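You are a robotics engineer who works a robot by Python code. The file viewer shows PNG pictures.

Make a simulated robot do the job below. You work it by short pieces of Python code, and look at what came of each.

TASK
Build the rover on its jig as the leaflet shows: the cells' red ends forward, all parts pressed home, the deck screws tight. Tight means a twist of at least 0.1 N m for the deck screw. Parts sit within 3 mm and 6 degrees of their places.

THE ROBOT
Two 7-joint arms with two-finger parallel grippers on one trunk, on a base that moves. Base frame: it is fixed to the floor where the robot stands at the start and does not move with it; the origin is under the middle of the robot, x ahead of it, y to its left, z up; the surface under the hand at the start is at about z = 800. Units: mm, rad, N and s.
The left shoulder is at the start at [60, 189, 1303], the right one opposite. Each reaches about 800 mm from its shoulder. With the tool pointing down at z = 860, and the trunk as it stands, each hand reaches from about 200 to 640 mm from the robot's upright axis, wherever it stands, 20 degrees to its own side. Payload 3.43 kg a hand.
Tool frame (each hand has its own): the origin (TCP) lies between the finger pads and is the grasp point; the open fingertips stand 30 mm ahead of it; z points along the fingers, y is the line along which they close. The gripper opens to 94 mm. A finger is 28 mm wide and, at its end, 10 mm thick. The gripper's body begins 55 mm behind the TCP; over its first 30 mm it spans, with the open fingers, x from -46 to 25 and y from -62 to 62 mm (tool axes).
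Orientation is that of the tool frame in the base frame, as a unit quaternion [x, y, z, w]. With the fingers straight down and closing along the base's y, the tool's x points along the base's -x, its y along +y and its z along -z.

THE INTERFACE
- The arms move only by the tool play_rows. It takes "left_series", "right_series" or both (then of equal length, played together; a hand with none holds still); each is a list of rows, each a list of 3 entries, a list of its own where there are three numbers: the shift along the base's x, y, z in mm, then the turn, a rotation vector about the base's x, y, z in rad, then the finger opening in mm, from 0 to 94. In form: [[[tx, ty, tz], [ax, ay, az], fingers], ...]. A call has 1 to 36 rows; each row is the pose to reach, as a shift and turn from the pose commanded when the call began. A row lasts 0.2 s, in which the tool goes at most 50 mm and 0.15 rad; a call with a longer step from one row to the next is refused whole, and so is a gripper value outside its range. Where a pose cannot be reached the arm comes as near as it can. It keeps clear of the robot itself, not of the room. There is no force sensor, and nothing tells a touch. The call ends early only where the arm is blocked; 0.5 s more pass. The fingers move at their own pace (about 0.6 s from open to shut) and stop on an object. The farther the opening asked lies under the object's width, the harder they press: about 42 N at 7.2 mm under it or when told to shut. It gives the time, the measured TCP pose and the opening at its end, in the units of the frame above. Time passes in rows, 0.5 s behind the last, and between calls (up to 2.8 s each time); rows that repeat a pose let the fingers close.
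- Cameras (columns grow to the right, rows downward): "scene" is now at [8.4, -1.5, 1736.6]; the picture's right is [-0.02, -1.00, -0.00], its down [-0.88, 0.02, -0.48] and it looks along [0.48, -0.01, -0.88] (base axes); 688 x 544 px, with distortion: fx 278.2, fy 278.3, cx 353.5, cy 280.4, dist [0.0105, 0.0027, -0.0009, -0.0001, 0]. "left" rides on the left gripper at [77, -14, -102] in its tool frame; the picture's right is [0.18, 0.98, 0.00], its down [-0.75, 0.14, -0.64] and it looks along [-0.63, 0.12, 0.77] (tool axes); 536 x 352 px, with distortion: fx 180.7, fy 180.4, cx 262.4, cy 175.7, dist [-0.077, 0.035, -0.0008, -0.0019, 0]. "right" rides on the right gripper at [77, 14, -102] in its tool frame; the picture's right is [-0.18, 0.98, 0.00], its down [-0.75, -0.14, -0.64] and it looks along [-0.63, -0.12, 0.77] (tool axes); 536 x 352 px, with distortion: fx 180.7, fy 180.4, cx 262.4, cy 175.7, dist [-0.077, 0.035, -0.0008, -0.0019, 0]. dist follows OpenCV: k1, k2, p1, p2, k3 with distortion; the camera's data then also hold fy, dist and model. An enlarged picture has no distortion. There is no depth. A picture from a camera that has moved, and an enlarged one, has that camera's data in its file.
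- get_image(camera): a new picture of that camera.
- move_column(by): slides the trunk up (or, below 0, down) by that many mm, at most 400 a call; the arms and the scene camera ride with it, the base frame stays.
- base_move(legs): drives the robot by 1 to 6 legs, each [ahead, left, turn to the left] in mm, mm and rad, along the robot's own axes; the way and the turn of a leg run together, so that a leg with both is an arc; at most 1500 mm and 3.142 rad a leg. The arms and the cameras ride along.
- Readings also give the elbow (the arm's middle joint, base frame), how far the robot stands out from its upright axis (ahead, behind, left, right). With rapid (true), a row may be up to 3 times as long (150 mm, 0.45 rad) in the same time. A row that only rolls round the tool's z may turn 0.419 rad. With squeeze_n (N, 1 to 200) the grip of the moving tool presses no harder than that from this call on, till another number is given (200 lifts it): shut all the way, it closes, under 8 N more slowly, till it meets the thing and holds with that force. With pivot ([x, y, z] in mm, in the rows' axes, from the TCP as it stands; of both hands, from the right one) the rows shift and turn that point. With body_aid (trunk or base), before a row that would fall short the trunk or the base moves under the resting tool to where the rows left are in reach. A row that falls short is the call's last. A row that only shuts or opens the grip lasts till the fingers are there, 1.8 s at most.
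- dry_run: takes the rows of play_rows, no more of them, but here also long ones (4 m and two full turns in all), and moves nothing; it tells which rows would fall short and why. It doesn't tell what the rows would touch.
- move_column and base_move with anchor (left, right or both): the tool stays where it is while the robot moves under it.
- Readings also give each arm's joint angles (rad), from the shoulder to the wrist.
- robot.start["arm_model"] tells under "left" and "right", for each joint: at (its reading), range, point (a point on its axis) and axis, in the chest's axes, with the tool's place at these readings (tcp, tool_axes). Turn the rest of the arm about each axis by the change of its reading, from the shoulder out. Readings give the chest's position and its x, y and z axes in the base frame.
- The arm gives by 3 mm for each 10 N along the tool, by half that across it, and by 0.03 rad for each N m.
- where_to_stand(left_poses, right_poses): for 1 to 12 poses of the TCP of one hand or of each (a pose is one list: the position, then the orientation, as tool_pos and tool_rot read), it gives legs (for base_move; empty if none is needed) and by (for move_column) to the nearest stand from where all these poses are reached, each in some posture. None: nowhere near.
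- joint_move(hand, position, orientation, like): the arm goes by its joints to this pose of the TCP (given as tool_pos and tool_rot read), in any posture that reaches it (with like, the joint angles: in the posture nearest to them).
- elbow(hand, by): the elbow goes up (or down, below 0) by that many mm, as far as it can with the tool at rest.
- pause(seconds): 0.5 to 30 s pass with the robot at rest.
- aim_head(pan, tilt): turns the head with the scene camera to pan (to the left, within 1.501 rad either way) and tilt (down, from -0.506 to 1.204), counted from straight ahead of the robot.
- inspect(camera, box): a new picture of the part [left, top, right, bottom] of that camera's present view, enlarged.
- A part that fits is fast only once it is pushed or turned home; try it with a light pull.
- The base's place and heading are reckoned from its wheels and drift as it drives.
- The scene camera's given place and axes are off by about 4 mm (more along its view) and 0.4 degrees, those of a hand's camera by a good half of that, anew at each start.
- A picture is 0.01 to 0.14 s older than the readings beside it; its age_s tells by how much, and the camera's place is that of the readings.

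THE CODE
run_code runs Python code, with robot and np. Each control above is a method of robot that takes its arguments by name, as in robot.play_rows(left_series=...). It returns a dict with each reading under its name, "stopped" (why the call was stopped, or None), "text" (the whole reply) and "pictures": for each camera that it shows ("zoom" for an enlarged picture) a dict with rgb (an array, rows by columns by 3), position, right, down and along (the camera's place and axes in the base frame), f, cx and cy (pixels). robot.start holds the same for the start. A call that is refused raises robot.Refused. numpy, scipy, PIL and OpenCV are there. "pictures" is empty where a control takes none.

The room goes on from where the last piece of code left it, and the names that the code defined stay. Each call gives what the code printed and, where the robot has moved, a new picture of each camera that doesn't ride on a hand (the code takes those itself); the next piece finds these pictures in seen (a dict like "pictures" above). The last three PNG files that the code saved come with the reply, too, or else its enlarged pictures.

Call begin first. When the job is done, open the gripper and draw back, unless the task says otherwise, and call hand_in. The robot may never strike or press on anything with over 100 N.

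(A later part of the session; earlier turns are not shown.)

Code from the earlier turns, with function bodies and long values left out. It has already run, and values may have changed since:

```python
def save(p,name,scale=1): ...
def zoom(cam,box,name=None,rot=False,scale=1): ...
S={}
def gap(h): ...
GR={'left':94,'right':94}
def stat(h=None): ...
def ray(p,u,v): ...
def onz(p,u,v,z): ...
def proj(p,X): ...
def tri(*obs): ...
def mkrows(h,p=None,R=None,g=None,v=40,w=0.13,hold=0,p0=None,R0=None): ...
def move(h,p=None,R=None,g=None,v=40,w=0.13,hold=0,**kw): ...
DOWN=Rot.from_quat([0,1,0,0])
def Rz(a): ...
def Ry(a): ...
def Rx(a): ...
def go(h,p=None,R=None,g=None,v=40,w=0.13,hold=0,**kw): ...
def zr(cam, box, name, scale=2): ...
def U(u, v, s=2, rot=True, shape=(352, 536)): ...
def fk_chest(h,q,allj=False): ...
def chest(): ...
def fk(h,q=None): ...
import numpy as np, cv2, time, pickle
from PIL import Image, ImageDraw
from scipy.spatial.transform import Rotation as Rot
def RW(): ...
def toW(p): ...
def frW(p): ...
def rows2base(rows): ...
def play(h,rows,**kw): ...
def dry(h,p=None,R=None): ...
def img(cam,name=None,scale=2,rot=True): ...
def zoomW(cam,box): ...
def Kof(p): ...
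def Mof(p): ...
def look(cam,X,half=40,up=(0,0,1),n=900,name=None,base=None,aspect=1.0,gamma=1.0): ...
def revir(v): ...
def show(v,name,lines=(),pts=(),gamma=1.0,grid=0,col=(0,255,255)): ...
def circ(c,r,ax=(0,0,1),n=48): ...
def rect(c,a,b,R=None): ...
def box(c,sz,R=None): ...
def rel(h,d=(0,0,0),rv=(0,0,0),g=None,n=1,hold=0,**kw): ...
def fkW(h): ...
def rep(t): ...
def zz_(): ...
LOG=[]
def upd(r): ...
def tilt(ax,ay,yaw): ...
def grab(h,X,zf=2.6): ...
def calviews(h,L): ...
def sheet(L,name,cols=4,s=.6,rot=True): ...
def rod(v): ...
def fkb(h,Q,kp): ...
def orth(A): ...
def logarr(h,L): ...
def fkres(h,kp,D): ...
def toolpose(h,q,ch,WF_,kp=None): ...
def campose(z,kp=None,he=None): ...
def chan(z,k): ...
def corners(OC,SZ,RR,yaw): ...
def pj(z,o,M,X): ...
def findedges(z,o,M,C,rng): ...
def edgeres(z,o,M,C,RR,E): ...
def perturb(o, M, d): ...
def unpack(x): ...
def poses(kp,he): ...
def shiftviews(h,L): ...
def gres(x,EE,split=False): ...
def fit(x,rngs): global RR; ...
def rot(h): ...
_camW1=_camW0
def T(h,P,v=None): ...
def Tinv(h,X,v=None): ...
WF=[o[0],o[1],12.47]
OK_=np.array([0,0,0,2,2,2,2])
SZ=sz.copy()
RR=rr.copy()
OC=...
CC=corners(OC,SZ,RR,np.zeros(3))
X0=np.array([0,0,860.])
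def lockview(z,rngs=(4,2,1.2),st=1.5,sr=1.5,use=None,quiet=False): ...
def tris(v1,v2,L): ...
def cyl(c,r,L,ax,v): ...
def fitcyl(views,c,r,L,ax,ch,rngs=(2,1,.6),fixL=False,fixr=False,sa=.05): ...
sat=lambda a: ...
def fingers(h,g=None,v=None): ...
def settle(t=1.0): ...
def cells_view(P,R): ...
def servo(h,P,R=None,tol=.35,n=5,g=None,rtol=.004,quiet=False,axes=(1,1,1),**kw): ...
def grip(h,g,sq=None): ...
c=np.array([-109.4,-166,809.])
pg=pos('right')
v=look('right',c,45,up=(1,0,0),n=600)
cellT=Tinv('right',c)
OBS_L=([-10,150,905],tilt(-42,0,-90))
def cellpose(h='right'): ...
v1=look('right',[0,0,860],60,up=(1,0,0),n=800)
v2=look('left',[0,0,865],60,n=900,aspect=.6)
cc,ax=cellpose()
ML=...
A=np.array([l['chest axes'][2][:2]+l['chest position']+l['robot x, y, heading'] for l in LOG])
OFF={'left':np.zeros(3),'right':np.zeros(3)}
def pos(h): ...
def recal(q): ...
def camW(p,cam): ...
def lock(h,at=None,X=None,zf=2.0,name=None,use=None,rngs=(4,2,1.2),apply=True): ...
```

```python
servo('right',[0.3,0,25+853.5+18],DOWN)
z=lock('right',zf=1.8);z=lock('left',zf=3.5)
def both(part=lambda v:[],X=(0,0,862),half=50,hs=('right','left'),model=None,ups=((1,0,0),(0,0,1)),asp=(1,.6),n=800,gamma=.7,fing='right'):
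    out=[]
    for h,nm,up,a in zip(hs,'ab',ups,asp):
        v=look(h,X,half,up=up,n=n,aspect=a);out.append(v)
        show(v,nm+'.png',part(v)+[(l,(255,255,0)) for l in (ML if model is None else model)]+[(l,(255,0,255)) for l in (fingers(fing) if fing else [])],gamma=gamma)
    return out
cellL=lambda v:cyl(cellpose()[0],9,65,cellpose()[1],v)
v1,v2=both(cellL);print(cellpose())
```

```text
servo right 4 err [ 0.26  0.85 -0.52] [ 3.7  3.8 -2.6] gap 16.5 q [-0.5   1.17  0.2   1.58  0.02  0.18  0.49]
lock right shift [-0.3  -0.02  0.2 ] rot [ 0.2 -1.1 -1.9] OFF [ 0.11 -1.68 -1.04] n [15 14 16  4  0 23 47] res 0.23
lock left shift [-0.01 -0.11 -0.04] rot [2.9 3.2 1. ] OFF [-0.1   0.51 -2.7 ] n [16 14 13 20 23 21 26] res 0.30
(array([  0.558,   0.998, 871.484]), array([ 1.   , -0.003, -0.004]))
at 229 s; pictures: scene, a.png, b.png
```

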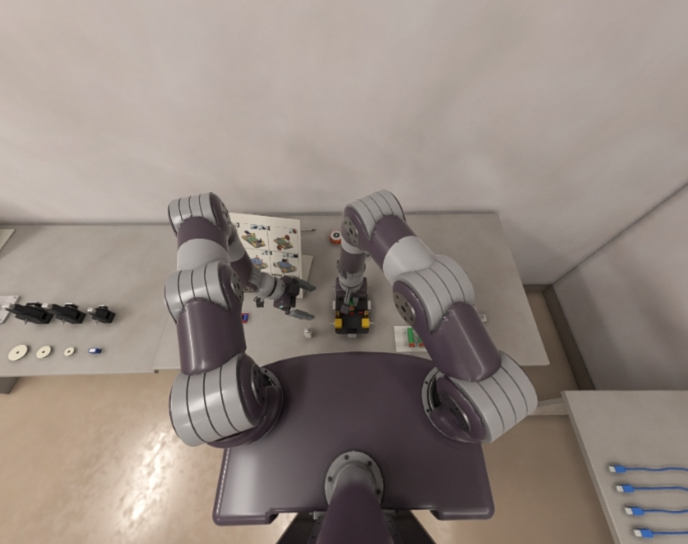

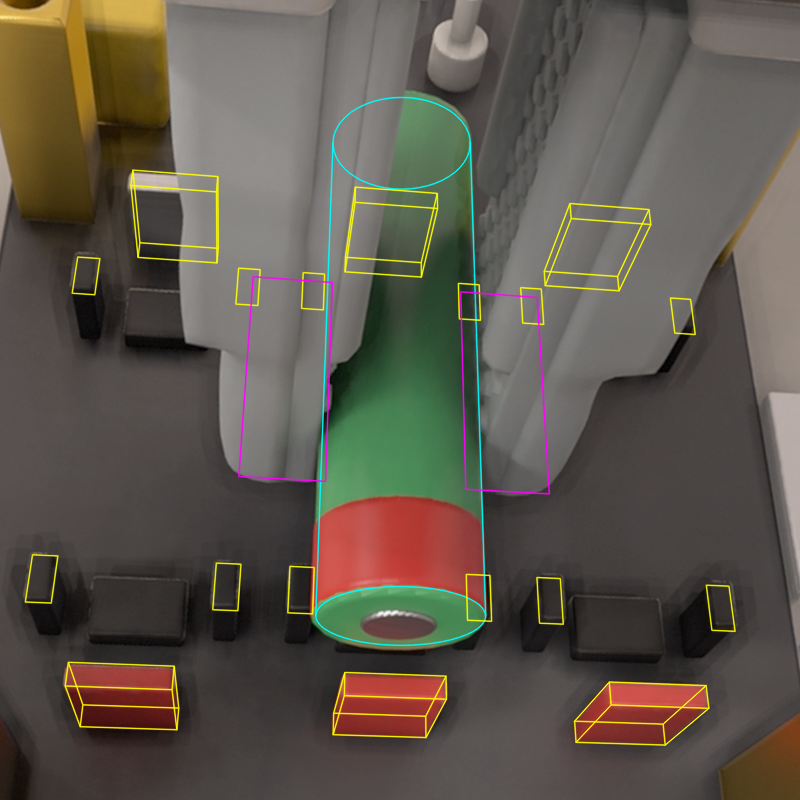

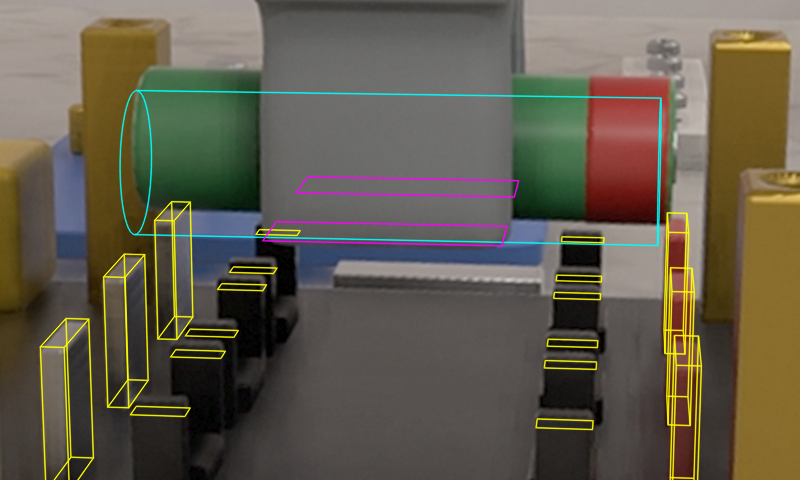

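```python
cf=fitcyl([v1,v2],[-1,1,874],9,64.6,[1,0,0],sat,rngs=(2,1,.5),fixL=True,fixr=True,sa=.01)
cellT=Tinv('right',cf[0]);print(cellT,rot('right').inv().apply(cf[3]))
def place(h,partT,X,R,**kw): servo(h,np.array(X,float)-R.apply(partT),R,**kw)
place('right',cellT,[0,0,868],DOWN)
z=lock('right',zf=1.8)
place('right',cellT,[0,0,867.5],DOWN,n=3)
v1,v2=both(cellL);print(cellpose())
```

```text
cyl [ -0.88   1.53 874.15] r 9.07 L 64.60 ax [ 1.    -0.004  0.   ] res 0.09 [92, 53]
[ 1.059  0.616 22.032] [-1.    -0.001 -0.004]
servo right 4 err [0.05 0.5  0.03] [-1.6  0.9 -3.2] gap 16.5 q [-0.5   1.19  0.2   1.57 -0.01  0.18  0.52]
lock right shift [ 0.18 -0.12 -0.27] rot [ 0.2 -2.4 -0.6] OFF [ 0.29 -1.8  -1.31] n [13 15 16  3  0 20 48] res 0.22
servo right 2 err [1.54 1.1  1.  ] [-0.6 -2.  -2.1] gap 16.5 q [-0.5   1.19  0.2   1.57 -0.01  0.18  0.52]
(array([  1.587,   1.084, 868.496]), array([ 1.   , -0.002,  0.002]))
at 239 s; pictures: scene, a.png, b.png
```

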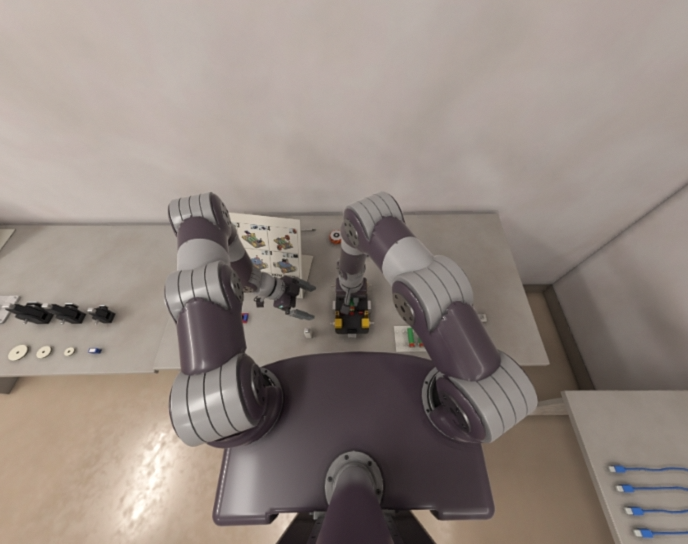

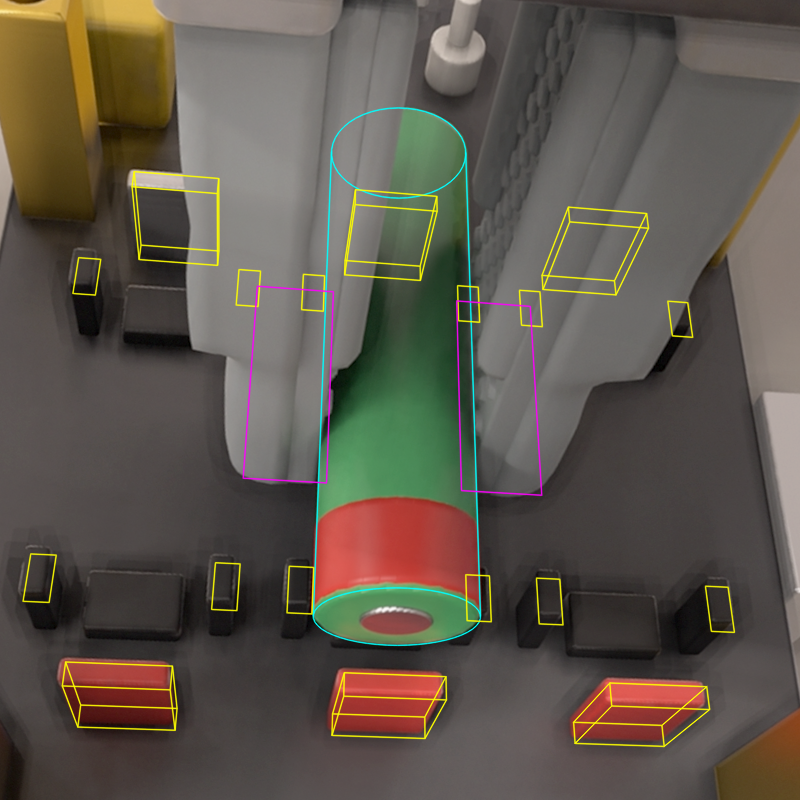

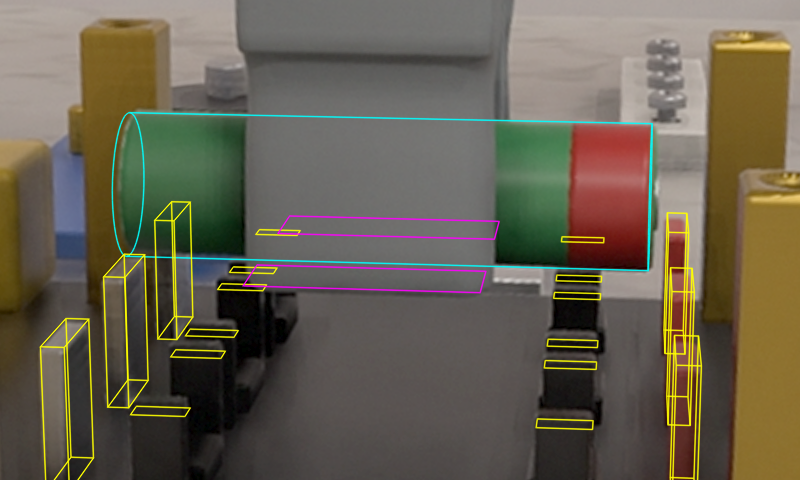

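```python
rel('right',(0,0,8),n=2,hold=5)
def tiny(name='a.png'): Image.fromarray(np.zeros((8,8,3),np.uint8)).save(name)
p0=pos('right');R0=rot('right');cum=np.zeros(3);TT=[]
def step(d,hold=5,n=1):
    global cum
    q0=np.array(S['right_joint angles']);rel('right',d,hold=hold,n=n);cum=cum+d
    print(d,hold,'err',(pos('right')-p0-cum).round(2),((rot('right')*R0.inv()).as_rotvec()*1e3).round(0),'dq',((np.array(S['right_joint angles'])-q0)*1e3).round(0),S['chest position'][2])
for d in [(0,0,0)]*5+[(.5,0,0)]*4+[(-.5,0,0)]*4+[(0,.5,0)]*3+[(0,-.5,0)]*3+[(0,0,-1)]*3+[(0,0,1)]*3: step(d)
for i in range(3):
    settle(1);print('pause',(pos('right')-p0-cum).round(2))
for d in [(0,0,0)]*4: step(d,hold=0)
tiny()
```

```text
(0, 0, 0) 5 err [0. 0. 0.] [0. 0. 0.] dq [0. 0. 0. 0. 0. 0. 0.] 1302.8
(0, 0, 0) 5 err [0. 0. 0.] [0. 0. 0.] dq [0. 0. 0. 0. 0. 0. 0.] 1302.8
(0, 0, 0) 5 err [0. 0. 0.] [0. 0. 0.] dq [0. 0. 0. 0. 0. 0. 0.] 1302.8
(0, 0, 0) 5 err [0. 0. 0.] [0. 0. 0.] dq [0. 0. 0. 0. 0. 0. 0.] 1302.8
(0, 0, 0) 5 err [0. 0. 0.] [0. 0. 0.] dq [0. 0. 0. 0. 0. 0. 0.] 1302.8
(0.5, 0, 0) 5 err [-0.5  0.   0. ] [0. 0. 0.] dq [0. 0. 0. 0. 0. 0. 0.] 1302.8
(0.5, 0, 0) 5 err [-1.  0.  0.] [0. 0. 0.] dq [0. 0. 0. 0. 0. 0. 0.] 1302.8
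(0.5, 0, 0) 5 err [-0.89  0.33 -0.21] [-1.  1.  2.] dq [ 0.  2. -1. -4.  0.  4. -2.] 1302.8
(0.5, 0, 0) 5 err [-0.72 -0.21 -0.43] [-1.  1.  1.] dq [ 2.  1.  0. -2.  0.  1. -1.] 1302.8
(-0.5, 0, 0) 5 err [-0.22 -0.21 -0.43] [-1.  1.  1.] dq [0. 0. 0. 0. 0. 0. 0.] 1302.8
(-0.5, 0, 0) 5 err [-0.87 -0.83 -0.62] [-1.  2.  1.] dq [ 0. -1.  1.  4.  0. -3.  0.] 1302.8
(-0.5, 0, 0) 5 err [-1.72 -0.68 -0.58] [-1.  3.  2.] dq [-2. -2.  2.  3.  0. -2.  1.] 1302.8
(-0.5, 0, 0) 5 err [-0.19  0.36 -0.  ] [0. 0. 1.] dq [-1.  0. -2. -1.  0.  0.  2.] 1302.8
(0, 0.5, 0) 5 err [-0.1   0.9   0.17] [-0. -0.  1.] dq [-2.  0.  0. -2.  0.  2.  2.] 1302.8
(0, 0.5, 0) 5 err [-1.14  1.51 -0.45] [-1.  2.  2.] dq [-4.  2.  0. -2.  0.  2.  3.] 1302.8
(0, 0.5, 0) 5 err [-2.16  0.45 -0.5 ] [-1.  2.  2.] dq [ 0. -2.  2.  4.  0. -4.  0.] 1302.8
(0, -0.5, 0) 5 err [-2.16  0.95 -0.5 ] [-1.  2.  2.] dq [0. 0. 0. 0. 0. 0. 0.] 1302.8
(0, -0.5, 0) 5 err [-2.76  0.22 -1.77] [-1.  3.  1.] dq [ 2.  2.  2.  0.  0. -3. -1.] 1302.8
(0, -0.5, 0) 5 err [-0.47  1.09 -0.94] [0. 0. 1.] dq [ 2.  0. -2. -4.  0.  3. -2.] 1302.8
(0, 0, -1) 5 err [-0.73  0.05 -0.83] [0. 0. 1.] dq [ 2.  1.  2.  0.  0. -3. -2.] 1302.8
(0, 0, -1) 5 err [-1.34 -0.28 -1.23] [-1.  2.  1.] dq [ 0.  4.  0. -2.  0.  0.  0.] 1302.8
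(0, 0, -1) 5 err [-1.57  0.51 -1.15] [-1.  2.  1.] dq [-2.  3.  0. -3.  0.  0.  2.] 1302.8
(0, 0, 1) 5 err [-1.31  0.63 -1.14] [-0.  1.  1.] dq [ 0. -3.  0.  2.  0.  0.  0.] 1302.8
(0, 0, 1) 5 err [-1.54 -0.4  -0.6 ] [-1.  3. -1.] dq [ 2. -5.  0.  5.  0.  2.  0.] 1302.8
(0, 0, 1) 5 err [-0.94 -0.07 -0.2 ] [-0.  1. -1.] dq [ 0. -4.  0.  2.  0.  0.  0.] 1302.8
pause [-0.94 -0.07 -0.2 ]
pause [-0.94 -0.07 -0.2 ]
pause [-0.94 -0.07 -0.2 ]
(0, 0, 0) 0 err [-0.94 -0.07 -0.2 ] [-0.  1. -1.] dq [0. 0. 0. 0. 0. 0. 0.] 1302.8
(0, 0, 0) 0 err [-0.94 -0.07 -0.2 ] [-0.  1. -1.] dq [0. 0. 0. 0. 0. 0. 0.] 1302.8
(0, 0, 0) 0 err [-0.94 -0.07 -0.2 ] [-0.  1. -1.] dq [0. 0. 0. 0. 0. 0. 0.] 1302.8
(0, 0, 0) 0 err [-0.94 -0.07 -0.2 ] [-0.  1. -1.] dq [0. 0. 0. 0. 0. 0. 0.] 1302.8
at 277 s; pictures: scene, a.png
```

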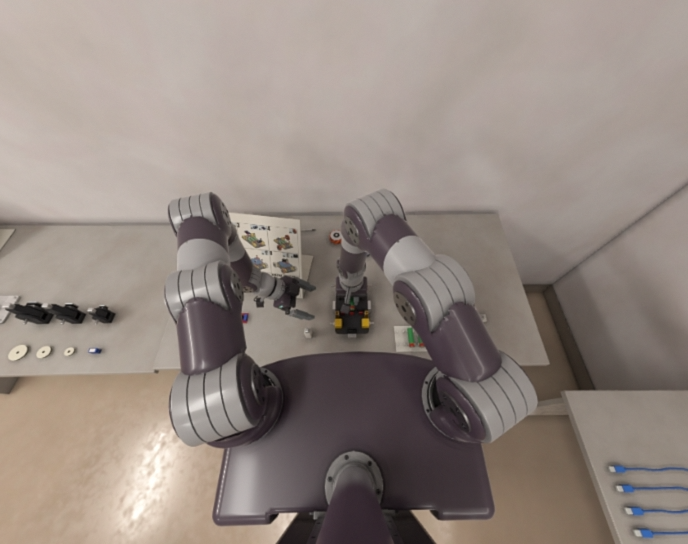

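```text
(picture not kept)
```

```python
def truepos(h,zf=1.8,X=None,at=None,use=None):
    z=grab(h,X0 if X is None else X,zf);o=z['position'].copy();d=lockview(z,(3,1.5,1),quiet=True,use=use);at=X0 if at is None else np.array(at,float)
    return pos(h)+d[:3]+np.cross(d[3:]*1e-3,at-o)
t0=truepos('right');p0=pos('right');r0=toW(S['right_tool_pos']);cum=np.zeros(3)
print(t0-p0)
for d in [(.5,0,0)]*4+[(-.5,0,0)]*4+[(0,.5,0)]*3+[(0,-.5,0)]*3+[(0,0,-2)]*3+[(0,0,2)]*3+[(3,0,0),(-3,0,0),(0,3,0),(0,-3,0)]:
    rel('right',d,hold=3);cum=cum+d;t=truepos('right')
    print(d,'true',(t-t0-cum).round(2),'fk',(pos('right')-p0-cum).round(2),'read',(toW(S['right_tool_pos'])-r0-cum).round(2))
tiny()
```

```text
[-0.365  0.409  1.009]
(0.5, 0, 0) true [ 0.46  0.89 -0.29] fk [0.32 1.37 0.05] read [ 0.84  0.52 -2.2 ]
(0.5, 0, 0) true [-0.04  0.78  0.32] fk [0.08 1.57 1.44] read [ 0.32  0.42 -0.6 ]
(0.5, 0, 0) true [0.38 0.68 0.09] fk [0.69 1.2  1.32] read [ 1.19  0.12 -0.1 ]
(0.5, 0, 0) true [-0.12  0.66  0.08] fk [0.19 1.2  1.32] read [ 0.69  0.12 -0.1 ]
(-0.5, 0, 0) true [ 0.38  0.69 -0.49] fk [-0.73  0.41 -0.58] read [ 0.91  0.7  -1.1 ]
(-0.5, 0, 0) true [ 0.88  0.7  -0.48] fk [-0.23  0.41 -0.58] read [ 1.41  0.7  -1.1 ]
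(-0.5, 0, 0) true [ 0.23  0.53 -0.19] fk [-0.5   0.89 -0.45] read [ 0.79 -0.18 -0.3 ]
(-0.5, 0, 0) true [ 0.77  0.49 -0.16] fk [ 0.38  0.2  -0.45] read [ 1.29 -0.18 -0.2 ]
(0, 0.5, 0) true [ 0.71  0.04 -0.17] fk [ 0.    0.39 -0.45] read [ 1.29 -0.68 -0.2 ]
(0, 0.5, 0) true [ 0.74  0.43 -0.17] fk [0.08 0.85 0.05] read [ 1.48  0.62 -0.8 ]
(0, 0.5, 0) true [ 1.74 -0.16 -0.44] fk [ 0.79 -0.17 -0.49] read [ 2.06 -0.52 -1.2 ]
(0, -0.5, 0) true [ 0.33 -0.03 -0.14] fk [-0.1  -0.17  0.16] read [ 0.44 -0.38 -2.  ]
(0, -0.5, 0) true [ 0.23 -0.5  -0.01] fk [-0.8  -0.84 -0.49] read [ 0.61  0.39 -2.  ]
(0, -0.5, 0) true [ 0.23 -0.02 -0.03] fk [-0.82 -0.45 -0.49] read [ 0.61  0.89 -2.  ]
(0, 0, -2) true [ 0.03 -0.23  0.64] fk [-0.25 -0.13  0.28] read [ 1.5   0.28 -1.7 ]
(0, 0, -2) true [ 1.21 -0.22 -0.16] fk [-0.14 -0.46  0.13] read [ 1.75 -1.82  0.4 ]
(0, 0, -2) true [ 1.08  0.51 -0.22] fk [0.92 0.53 0.45] read [ 1.6  -0.66 -0.1 ]
(0, 0, 2) true [ 1.16  0.53 -0.55] fk [ 0.46  0.34 -0.03] read [ 1.19 -0.16 -0.6 ]
(0, 0, 2) true [0.91 0.37 0.44] fk [0.56 0.39 0.3 ] read [ 0.62 -1.37 -1.2 ]
(0, 0, 2) true [ 0.65  1.03 -0.26] fk [0.73 1.38 0.01] read [ 0.94  0.1  -1.4 ]
(3, 0, 0) true [ 0.61 -0.14 -0.83] fk [0.42 0.68 0.04] read [-0.05  0.37 -2.8 ]
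(-3, 0, 0) true [ 0.55  0.69 -0.19] fk [ 0.79  1.26 -0.01] read [ 0.93  0.51 -1.4 ]
(0, 3, 0) true [0.53 0.67 0.47] fk [0.39 1.26 1.37] read [-0.12 -0.31 -0.8 ]
(0, -3, 0) true [ 0.89  0.72 -0.04] fk [0.61 1.38 0.58] read [ 1.8  -0.19 -1.3 ]
at 299 s; pictures: scene, a.png
```

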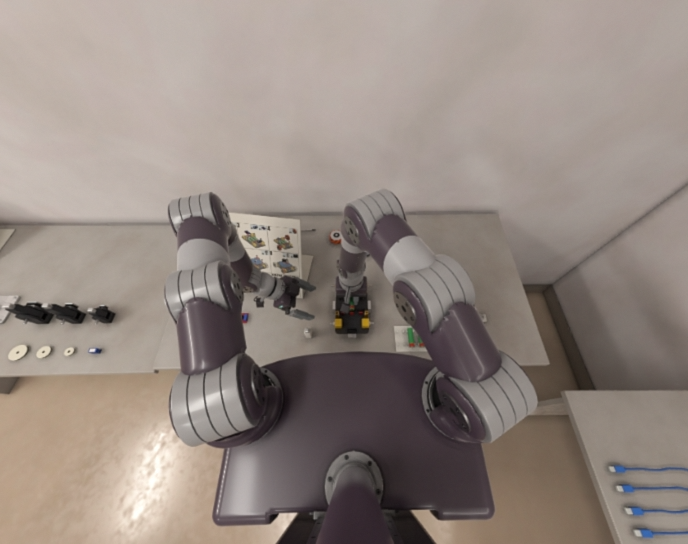

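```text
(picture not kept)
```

```python
CMD={h:[pos(h),rot(h)] for h in('left','right')}
def play(h,rows,**kw):
    r=robot.play_rows(**{h+'_series':rows2base(rows)},**kw);upd(r);GR[h]=rows[-1][2];S['text']=r['text']
    CMD[h]=[CMD[h][0]+np.array(rows[-1][0]),Rot.from_rotvec(rows[-1][1])*CMD[h][1]]
    if r['stopped'] or 'short' in r['text']:
        print('STOPPED/SHORT',r['stopped'],[l for l in r['text'].split('\n') if 'short' in l or 'block' in l]);CMD[h]=[pos(h),rot(h)];S['bad']=True
    return r
def sync(h,w=1.,wr=None):
    wr=w if wr is None else wr
    CMD[h]=[CMD[h][0]+w*(pos(h)-CMD[h][0]),Rot.from_rotvec(wr*(rot(h)*CMD[h][1].inv()).as_rotvec())*CMD[h][1]]
_mk=mkrows
def mkrows(h,p=None,R=None,g=None,v=40,w=0.13,hold=0): return _mk(h,p,R,g,v,w,hold,CMD[h][0],CMD[h][1])
def go(h,p=None,R=None,g=None,v=40,w=0.13,hold=0,free=True,**kw):
    t=dry(h,p,R)
    if not t.startswith('every row'): raise RuntimeError('not moved: '+t)
    far=p is not None and np.linalg.norm(np.array(p)-CMD[h][0])>35 or R is not None and (R*CMD[h][1].inv()).magnitude()>.2
    S['bad']=False;r=move(h,p,R,g,v,w,hold,**kw)
    if S['bad']: raise RuntimeError('move stopped')
    if far and free and hold>=3: sync(h,.7)
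    return r
def lk(h,**kw):
    t=truepos(h,**kw);OFF[h]=OFF[h]+t-pos(h);return t
def aim(h,P,R,tol=.4,n=4,**kw):
    P=np.array(P,float)
    for i in range(n+1):
        if i or np.linalg.norm(CMD[h][0]-P)>.3: go(h,P,R,v=10 if np.linalg.norm(CMD[h][0]-P)<35 else 35,hold=4)
        t=lk(h,**kw);e=t-P
        sync(h,.8 if i==0 else .5)
        if np.abs(e[:2]).max()<tol and abs(e[2])<1.5*tol+.3 and (rot(h)*R.inv()).magnitude()<.006: break
    print('aim',h,i,'err',e.round(2),((rot(h)*R.inv()).as_rotvec()*1e3).round(1),'OFF',OFF[h].round(1))
def lag(h): return pos(h)-CMD[h][0]
def push(h,d,steps,step=2.,stop=9,hold=2,locked=False,quiet=False,**kw):
    "go along d in steps; stop once the hand lags by `stop` mm"
    d=np.array(d,float);d/=np.linalg.norm(d)
    for i in range(steps):
        S['bad']=False;rel(h,d*step,hold=hold)
        if locked: lk(h,**kw)
        if not quiet: print('push',i,'pos',pos(h).round(1),'lag',lag(h).round(1),'gap',gap(h))
        if S['bad'] or -lag(h)@d>stop: break
Pc=np.array([0,0,868.])-DOWN.apply(cellT)
aim('right',Pc,DOWN)
push('right',[0,0,-1],8,2.,stop=3)
v1,v2=both(cellL);print(cellpose())
```

```text
aim right 2 err [-0.22 -0.37 -0.67] [-1.8 -0.4  4.8] OFF [ 0.1 -1.4 -1. ]
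push 0 pos [  0.4   0.6 887.2] lag [-0.5  1.4 -0.5] gap 16.5
push 1 pos [  0.6  -0.2 885.6] lag [-0.4  0.6 -0.1] gap 16.5
push 2 pos [  0.2  -0.4 883.5] lag [-0.8  0.4 -0.2] gap 16.5
push 3 pos [  0.2  -0.4 882.3] lag [-0.8  0.4  0.6] gap 16.5
push 4 pos [  0.7   0.6 881.7] lag [-0.3  1.4  2. ] gap 16.5
push 5 pos [  0.1   0.2 880.2] lag [-0.8  1.   2.5] gap 16.5
push 6 pos [  0.2   0.1 877.7] lag [-0.8  0.9  2. ] gap 16.5
push 7 pos [  0.1  -0.5 875.7] lag [-0.8  0.3  2. ] gap 16.5
(array([ -0.96 ,   0.094, 853.667]), array([ 1.   ,  0.005, -0.001]))
at 308 s; pictures: scene, a.png, b.png
```

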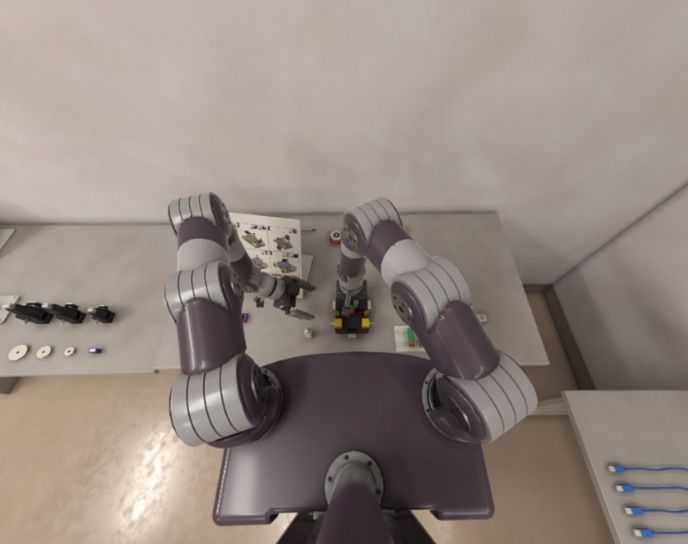

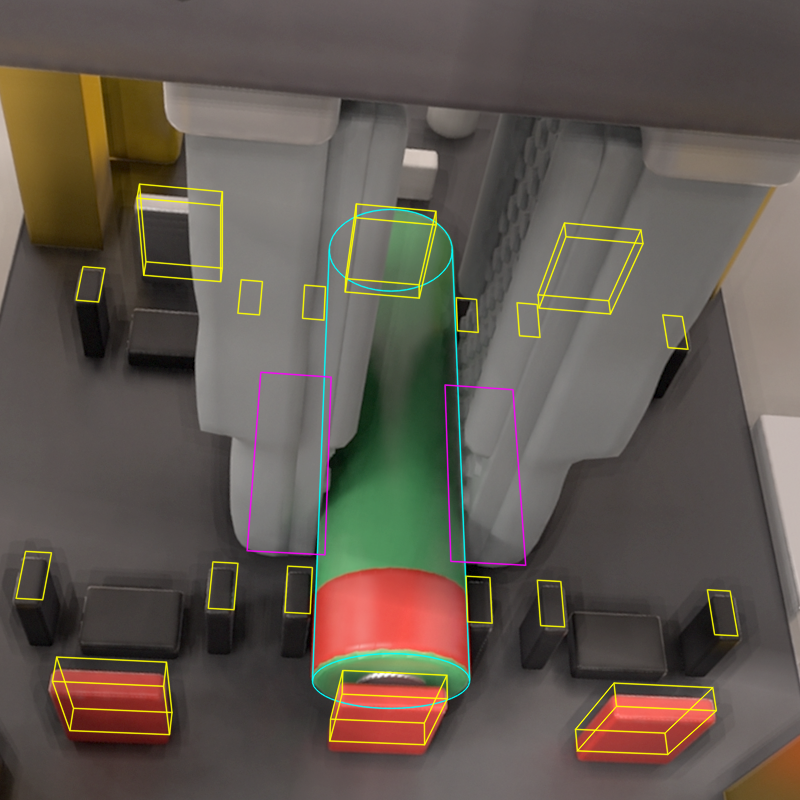

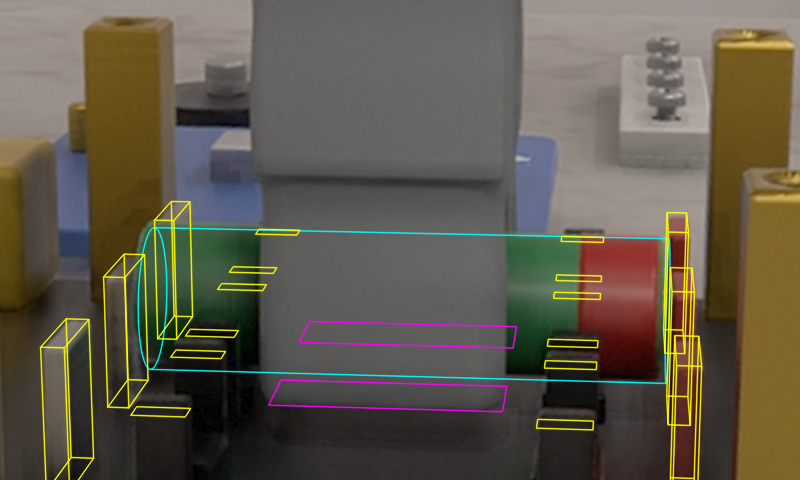

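```python
push('right',[0,0,-1],6,1.5,stop=7,locked=True)
print(cellpose())
v1,v2=both(cellL)
```

```text
push 0 pos [  1.3  -0.5 875.4] lag [0.3 0.3 3.2] gap 16.5
push 1 pos [  1.4  -0.4 875.4] lag [0.4 0.4 4.7] gap 16.5
push 2 pos [  1.4  -0.5 875.4] lag [0.5 0.3 6.2] gap 16.5
push 3 pos [  1.4  -0.4 875.3] lag [0.5 0.4 7.6] gap 16.5
(array([  0.306,   0.206, 853.288]), array([ 1.   ,  0.007, -0.002]))
at 310 s; pictures: scene, a.png, b.png
```

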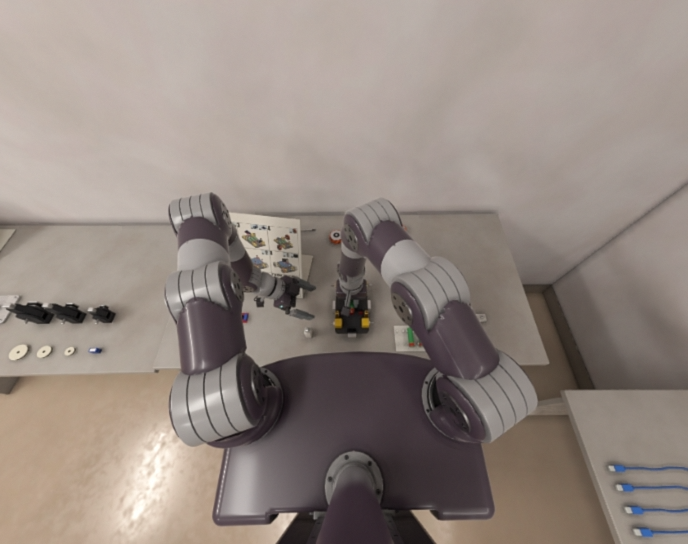

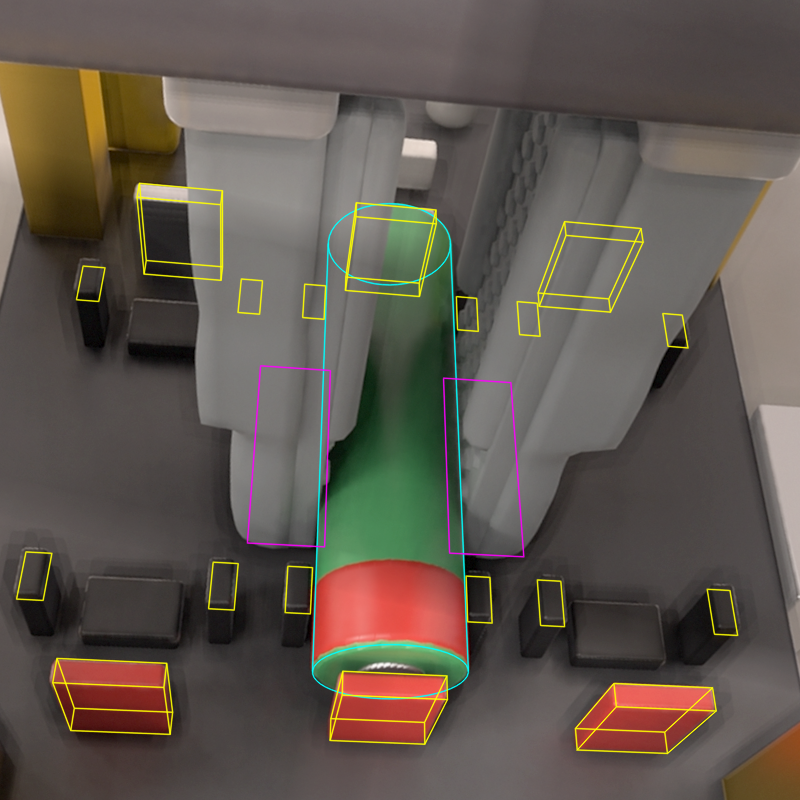

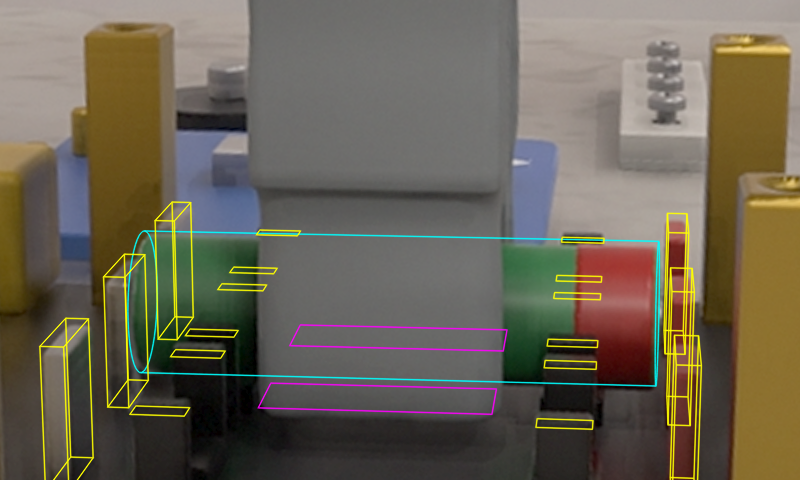

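```python
def pulltest(h,d,amt=1.3,**kw):
    d=np.array(d,float);p=lk(h,**kw);back=-(p-CMD[h][0])@d
    rel(h,d*(-back),n=2,hold=2);p1=lk(h,**kw)
    rel(h,d*amt,hold=4);p2=lk(h,**kw)
    print('eased: moved %.2f; pulled %.1f: moved %.2f'%((p1-p)@d,amt,(p2-p1)@d),'lag',lag(h).round(1))
    rel(h,-d*(amt+1.5),hold=2)
pulltest('right',[0,0,1],1.5)
grip('right',22)
go('right',CMD['right'][0]+[0,0,30],v=10);go('right',[0,0,945],hold=3)
lk('right');lk('left',zf=3.5)
v1,v2=both(fing=None)
fitcyl([v1,v2],[0,0,853],9,64.6,[1,0,0],sat,rngs=(2,1,.5),fixL=True,fixr=True,sa=.01)
```

```text
eased: moved -0.04; pulled 1.5: moved 0.15 lag [ 0.3  0.4 -1.4]
grip right 22 -> 21.3
cyl [  0.35   0.16 852.94] r 9.02 L 64.10 ax [1.    0.005 0.003] res 0.05 [146, 95]
at 316 s; pictures: scene, a.png, b.png
```

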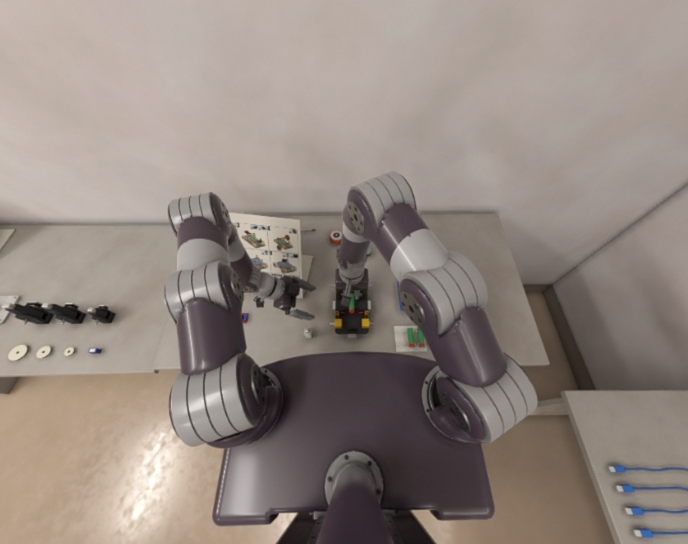

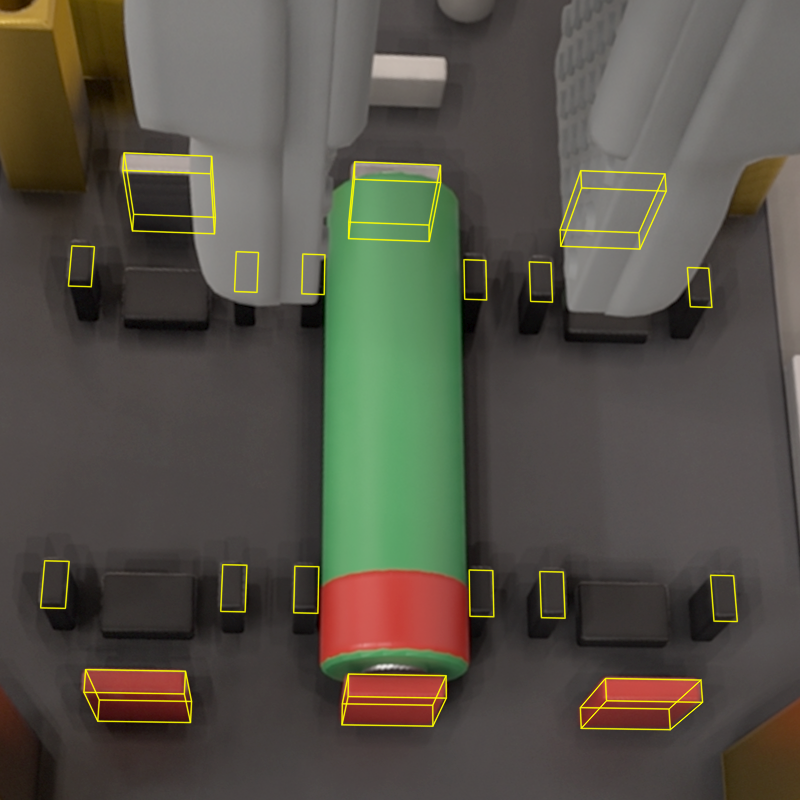

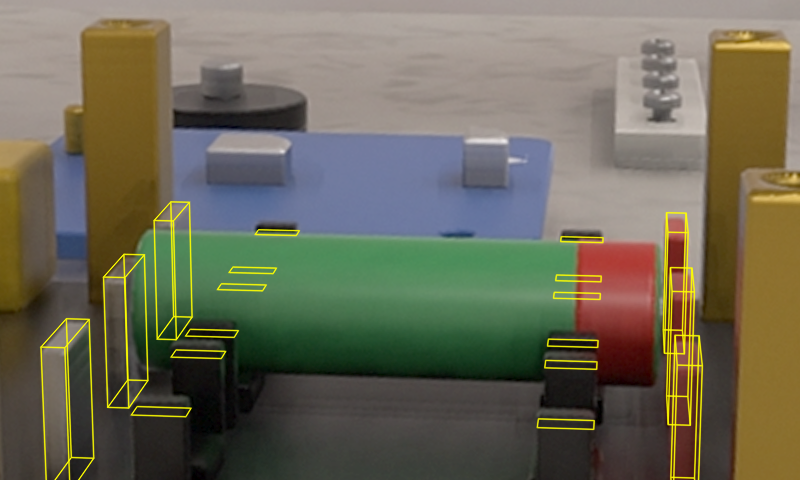

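```python
def setoff(h,o=(0,0,0)):
    o=np.array(o,float);CMD[h][0]=CMD[h][0]+o-OFF[h];OFF[h]=o
def pickcell(y):
    setoff('right');c=np.array([-109.4,y,809.])
    go('right',[-100,y,945],DOWN,g=24);go('right',c+[0,0,52],DOWN,hold=5);go('right',c+[0,0,50],DOWN,hold=4)
    v=look('right',c,45,up=(1,0,0),n=600)
    cf=fitcyl([v],c,9,64.6,[1,0,0],sat,rngs=(3,1.5,.6),fixL=True,fixr=True,sa=.003)
    o=v['position'];c2=o+(cf[0]-o)*(810-o[2])/(cf[0][2]-o[2]);print('cell at',c2,'lag',lag('right'))
    assert np.abs(c2-c)[:2].max()<2.5
    sync('right',.5)
    go('right',[c2[0],c2[1],834.5],DOWN,v=8,hold=3);print(lag('right'))
    assert lag('right')[2]<2
    grip('right',0)
    assert 15.5<gap('right')<18
    go('right',CMD['right'][0]+[0,0,30],v=10);go('right',[-100,y,945])
def hovercell(y):
    global cellT,v1,v2
    go('right',[0,y,945],DOWN);go('right',[0,y,897],DOWN,hold=5)
    lk('right');sync('right',.8);lk('left',zf=3.5)
    v1=look('right',[0,y,870],50,up=(1,0,0),n=700);v2=look('left',[0,y,870],50,n=800,aspect=.6)
    cf=fitcyl([v1,v2],T('right',[0.5,.3,23.5]),9,64.6,[1,0,0],sat,rngs=(3,1.5,.5),fixL=True,fixr=True,sa=.01)
    cellT=Tinv('right',cf[0]);print('cellT',cellT,rot('right').inv().apply(cf[3]))
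    aim('right',np.array([0.2,y,868.5])-DOWN.apply(cellT),DOWN)
    v1,v2=both(cellL,X=(0,y,862),n=700);print(cellpose())
pickcell(-200.3);hovercell(-31)
```

```text
cyl [-109.89 -199.4   812.92] r 8.83 L 64.60 ax [ 0.999 -0.002 -0.045] res 0.03 [141]
cell at [-108.345 -199.708  810.   ] lag [-0.718  0.107 -0.864]
[ 0.229 -1.188  0.237]
grip right 0 -> 16.2
cyl [ -0.73 -30.83 874.35] r 9.01 L 64.59 ax [ 1.    -0.019 -0.004] res 0.11 [87, 62]
cellT [ 0.709  0.195 23.063] [-1.    -0.021  0.008]
aim right 4 err [-0.14 -1.25 -0.9 ] [ 1.1 -1.1  1.8] OFF [ 1.2 -1.9 -1.2]
(array([  0.087, -32.223, 867.599]), array([1.   , 0.002, 0.001]))
at 334 s; pictures: scene, a.png, b.png
```

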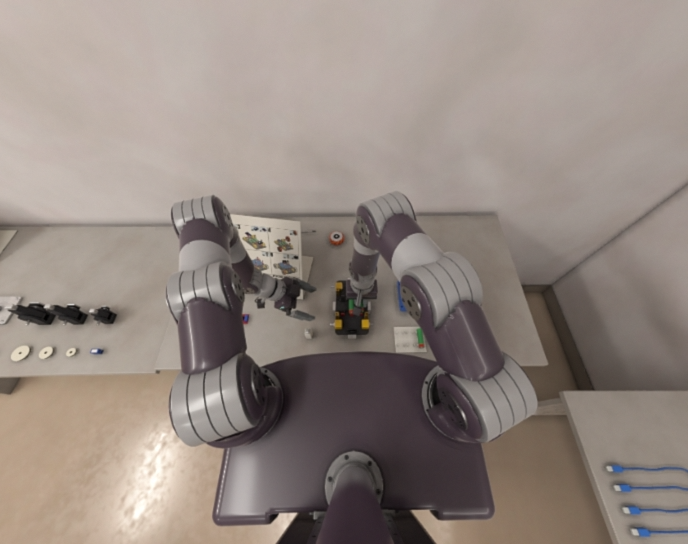

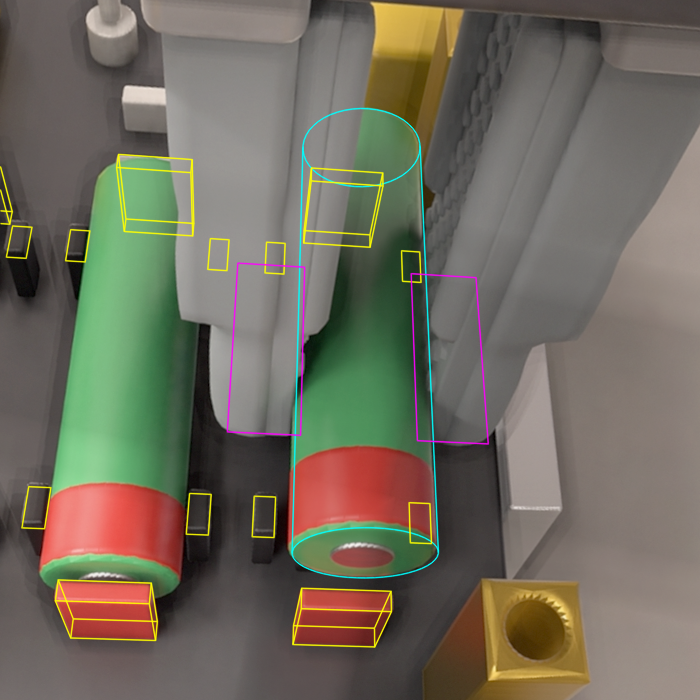

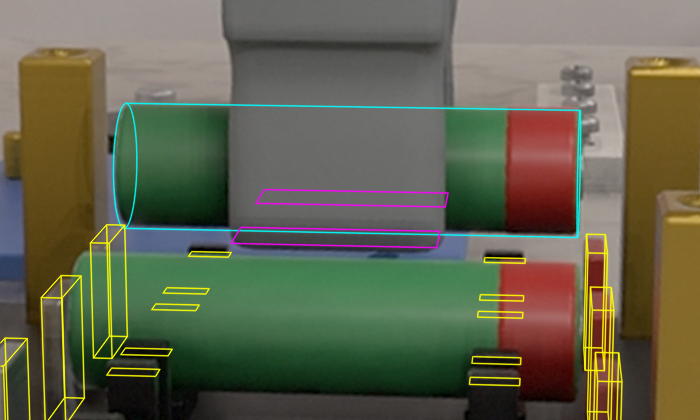

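```python
def aim(h,P,R,tol=.45,n=7,ax=(1,1,.5),verbose=True,**kw):
    P=np.array(P,float);hist=[]
    for i in range(n+1):
        if i or np.linalg.norm(CMD[h][0]-P)>.3: go(h,P,R,v=10 if np.linalg.norm(CMD[h][0]-P)<35 else 35,hold=4)
        t=lk(h,**kw);e=t-P;hist.append(e.round(1).tolist())
        sync(h,.8 if i==0 else .5)
        if np.abs(e*ax).max()<tol and (rot(h)*R.inv()).magnitude()<.007: break
    print('aim',h,hist if verbose else hist[-1],((rot(h)*R.inv()).as_rotvec()*1e3).round(1),'OFF',OFF[h].round(1))
    return np.abs(e*ax).max()
def seatcell(y):
    global v1,v2
    e=aim('right',np.array([0.2,y-.2,868.])-DOWN.apply(cellT),DOWN)
    assert e<.8
    push('right',[0,0,-1],7,2.,stop=4,quiet=True);print(pos('right'),lag('right'))
    push('right',[0,0,-1],6,2,stop=6.5,locked=True);print(cellpose())
    assert cellpose()[0][2]<854.3
    pulltest('right',[0,0,1],1.5)
    grip('right',21.5)
    go('right',CMD['right'][0]+[0,0,30],v=10);go('right',[0,y,945],hold=3)
    lk('right');lk('left',zf=3.5)
    v1,v2=both(fing=None,n=700)
seatcell(-31)
```

```text
aim right [[-0.3, -0.8, 0.5], [0.8, 0.1, 0.5], [-0.4, 0.9, -0.5], [-0.4, 0.9, -0.4], [-0.4, -0.4, -0.5]] [ 1.2 -1.   1.8] OFF [ 1.2 -2.  -0.7]
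[  1.775 -32.539 879.702] [ 1.057 -0.963  2.904]
push 0 pos [  1.  -31.8 876.5] lag [ 0.2 -0.2  1.7] gap 16.2
push 1 pos [  0.9 -31.8 876.1] lag [ 0.2 -0.3  3.3] gap 16.2
push 2 pos [  0.9 -31.8 876. ] lag [ 0.2 -0.2  5.2] gap 16.2
push 3 pos [  1.  -31.8 875.9] lag [ 0.3 -0.2  7.1] gap 16.2
(array([  0.344, -31.586, 852.848]), array([ 1.   , -0.   ,  0.002]))
eased: moved 0.16; pulled 1.5: moved -0.01 lag [ 0.2 -0.2 -1.3]
grip right 21.5 -> 21.7
at 353 s; pictures: scene, a.png, b.png
```

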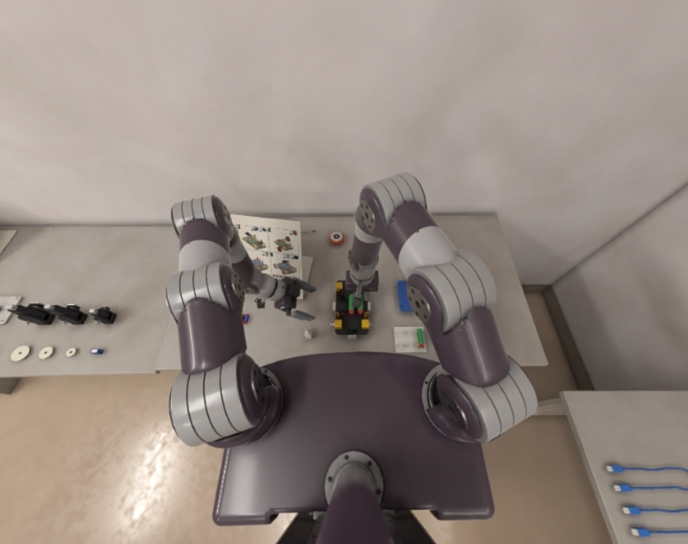

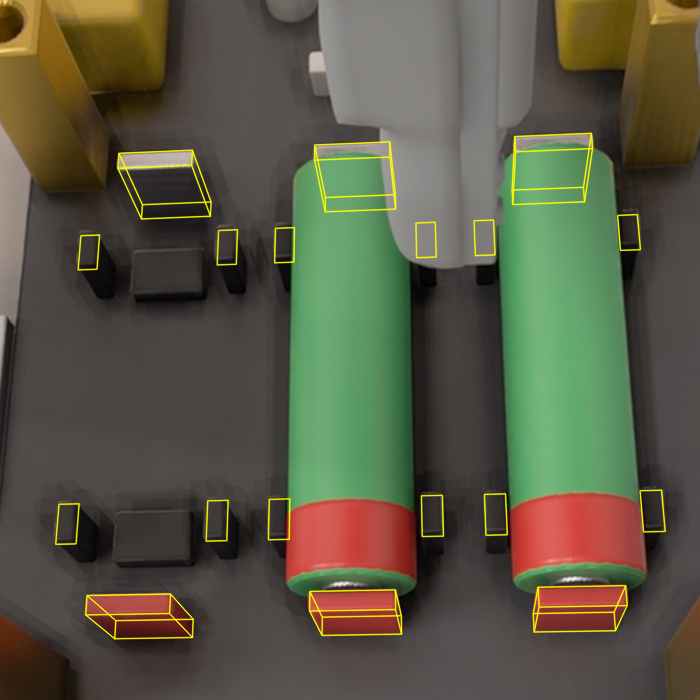

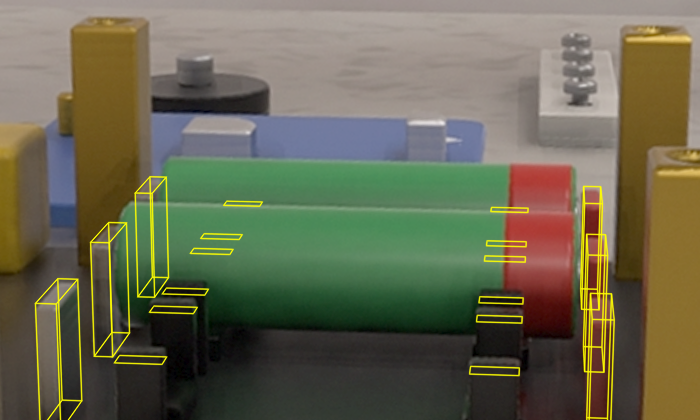

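```python
pickcell(-234.3);hovercell(31)
```

```text
cyl [-109.33 -233.59  813.05] r 8.87 L 64.60 ax [ 0.999 -0.002 -0.038] res 0.04 [145]
cell at [-107.756 -233.901  810.   ] lag [ 1.373 -0.223  0.055]
[-0.074 -2.445  0.869]
grip right 0 -> 16.3
cyl [ -0.28  29.93 874.77] r 9.07 L 64.60 ax [ 1.     0.002 -0.013] res 0.09 [93, 49]
cellT [ 0.197  0.612 23.847] [-1.    -0.002  0.013]
aim right [[0.3, -0.2, -0.5]] [-0.1 -0.6  1.8] OFF [ 1.1 -2.7 -1.2]
(array([  0.534,  30.794, 867.975]), array([1.   , 0.002, 0.001]))
at 367 s; pictures: scene, a.png, b.png
```

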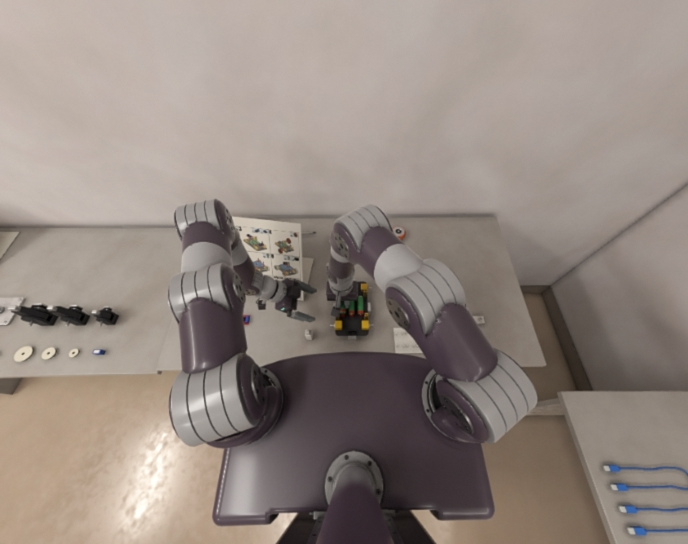

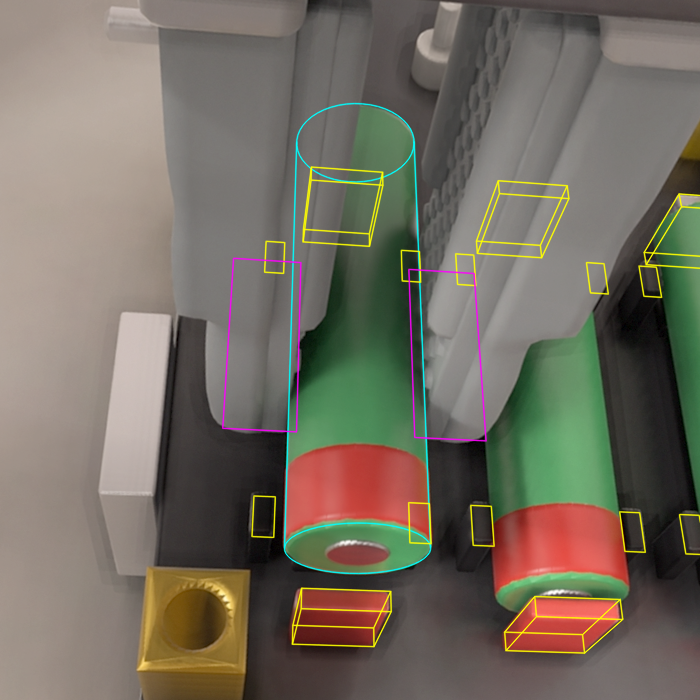

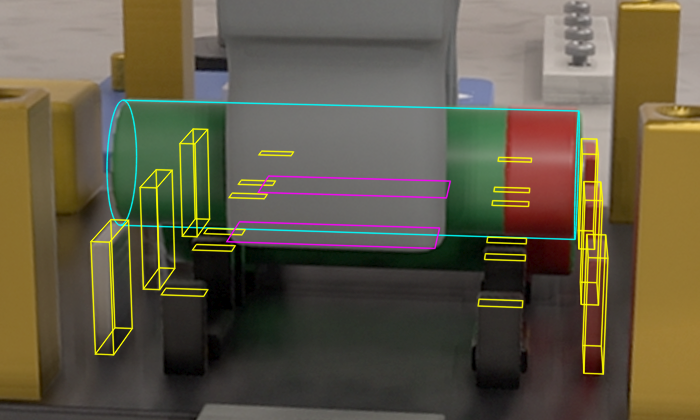

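```python
seatcell(31.2)
```

```text
aim right [[0.4, -0.3, -0.2]] [-0.1 -0.6  1.8] OFF [ 1.1 -2.8 -1.3]
[  0.795  29.299 878.949] [ 0.11  -0.876  1.224]
push 0 pos [  0.5  30.8 878.2] lag [-0.2  0.6  2.5] gap 16.3
push 1 pos [  0.5  30.7 876.9] lag [-0.1  0.6  3.2] gap 16.3
push 2 pos [  0.6  30.7 877. ] lag [-0.1  0.6  5.2] gap 16.3
push 3 pos [  0.5  30.7 876.8] lag [-0.2  0.6  7.1] gap 16.3
(array([  0.428,  31.343, 852.928]), array([ 1.   , -0.006,  0.004]))
eased: moved 0.19; pulled 1.5: moved 1.21 lag [-0.4  0.9 -0.1]
grip right 21.5 -> 21.3
at 382 s; pictures: scene, a.png, b.png
```

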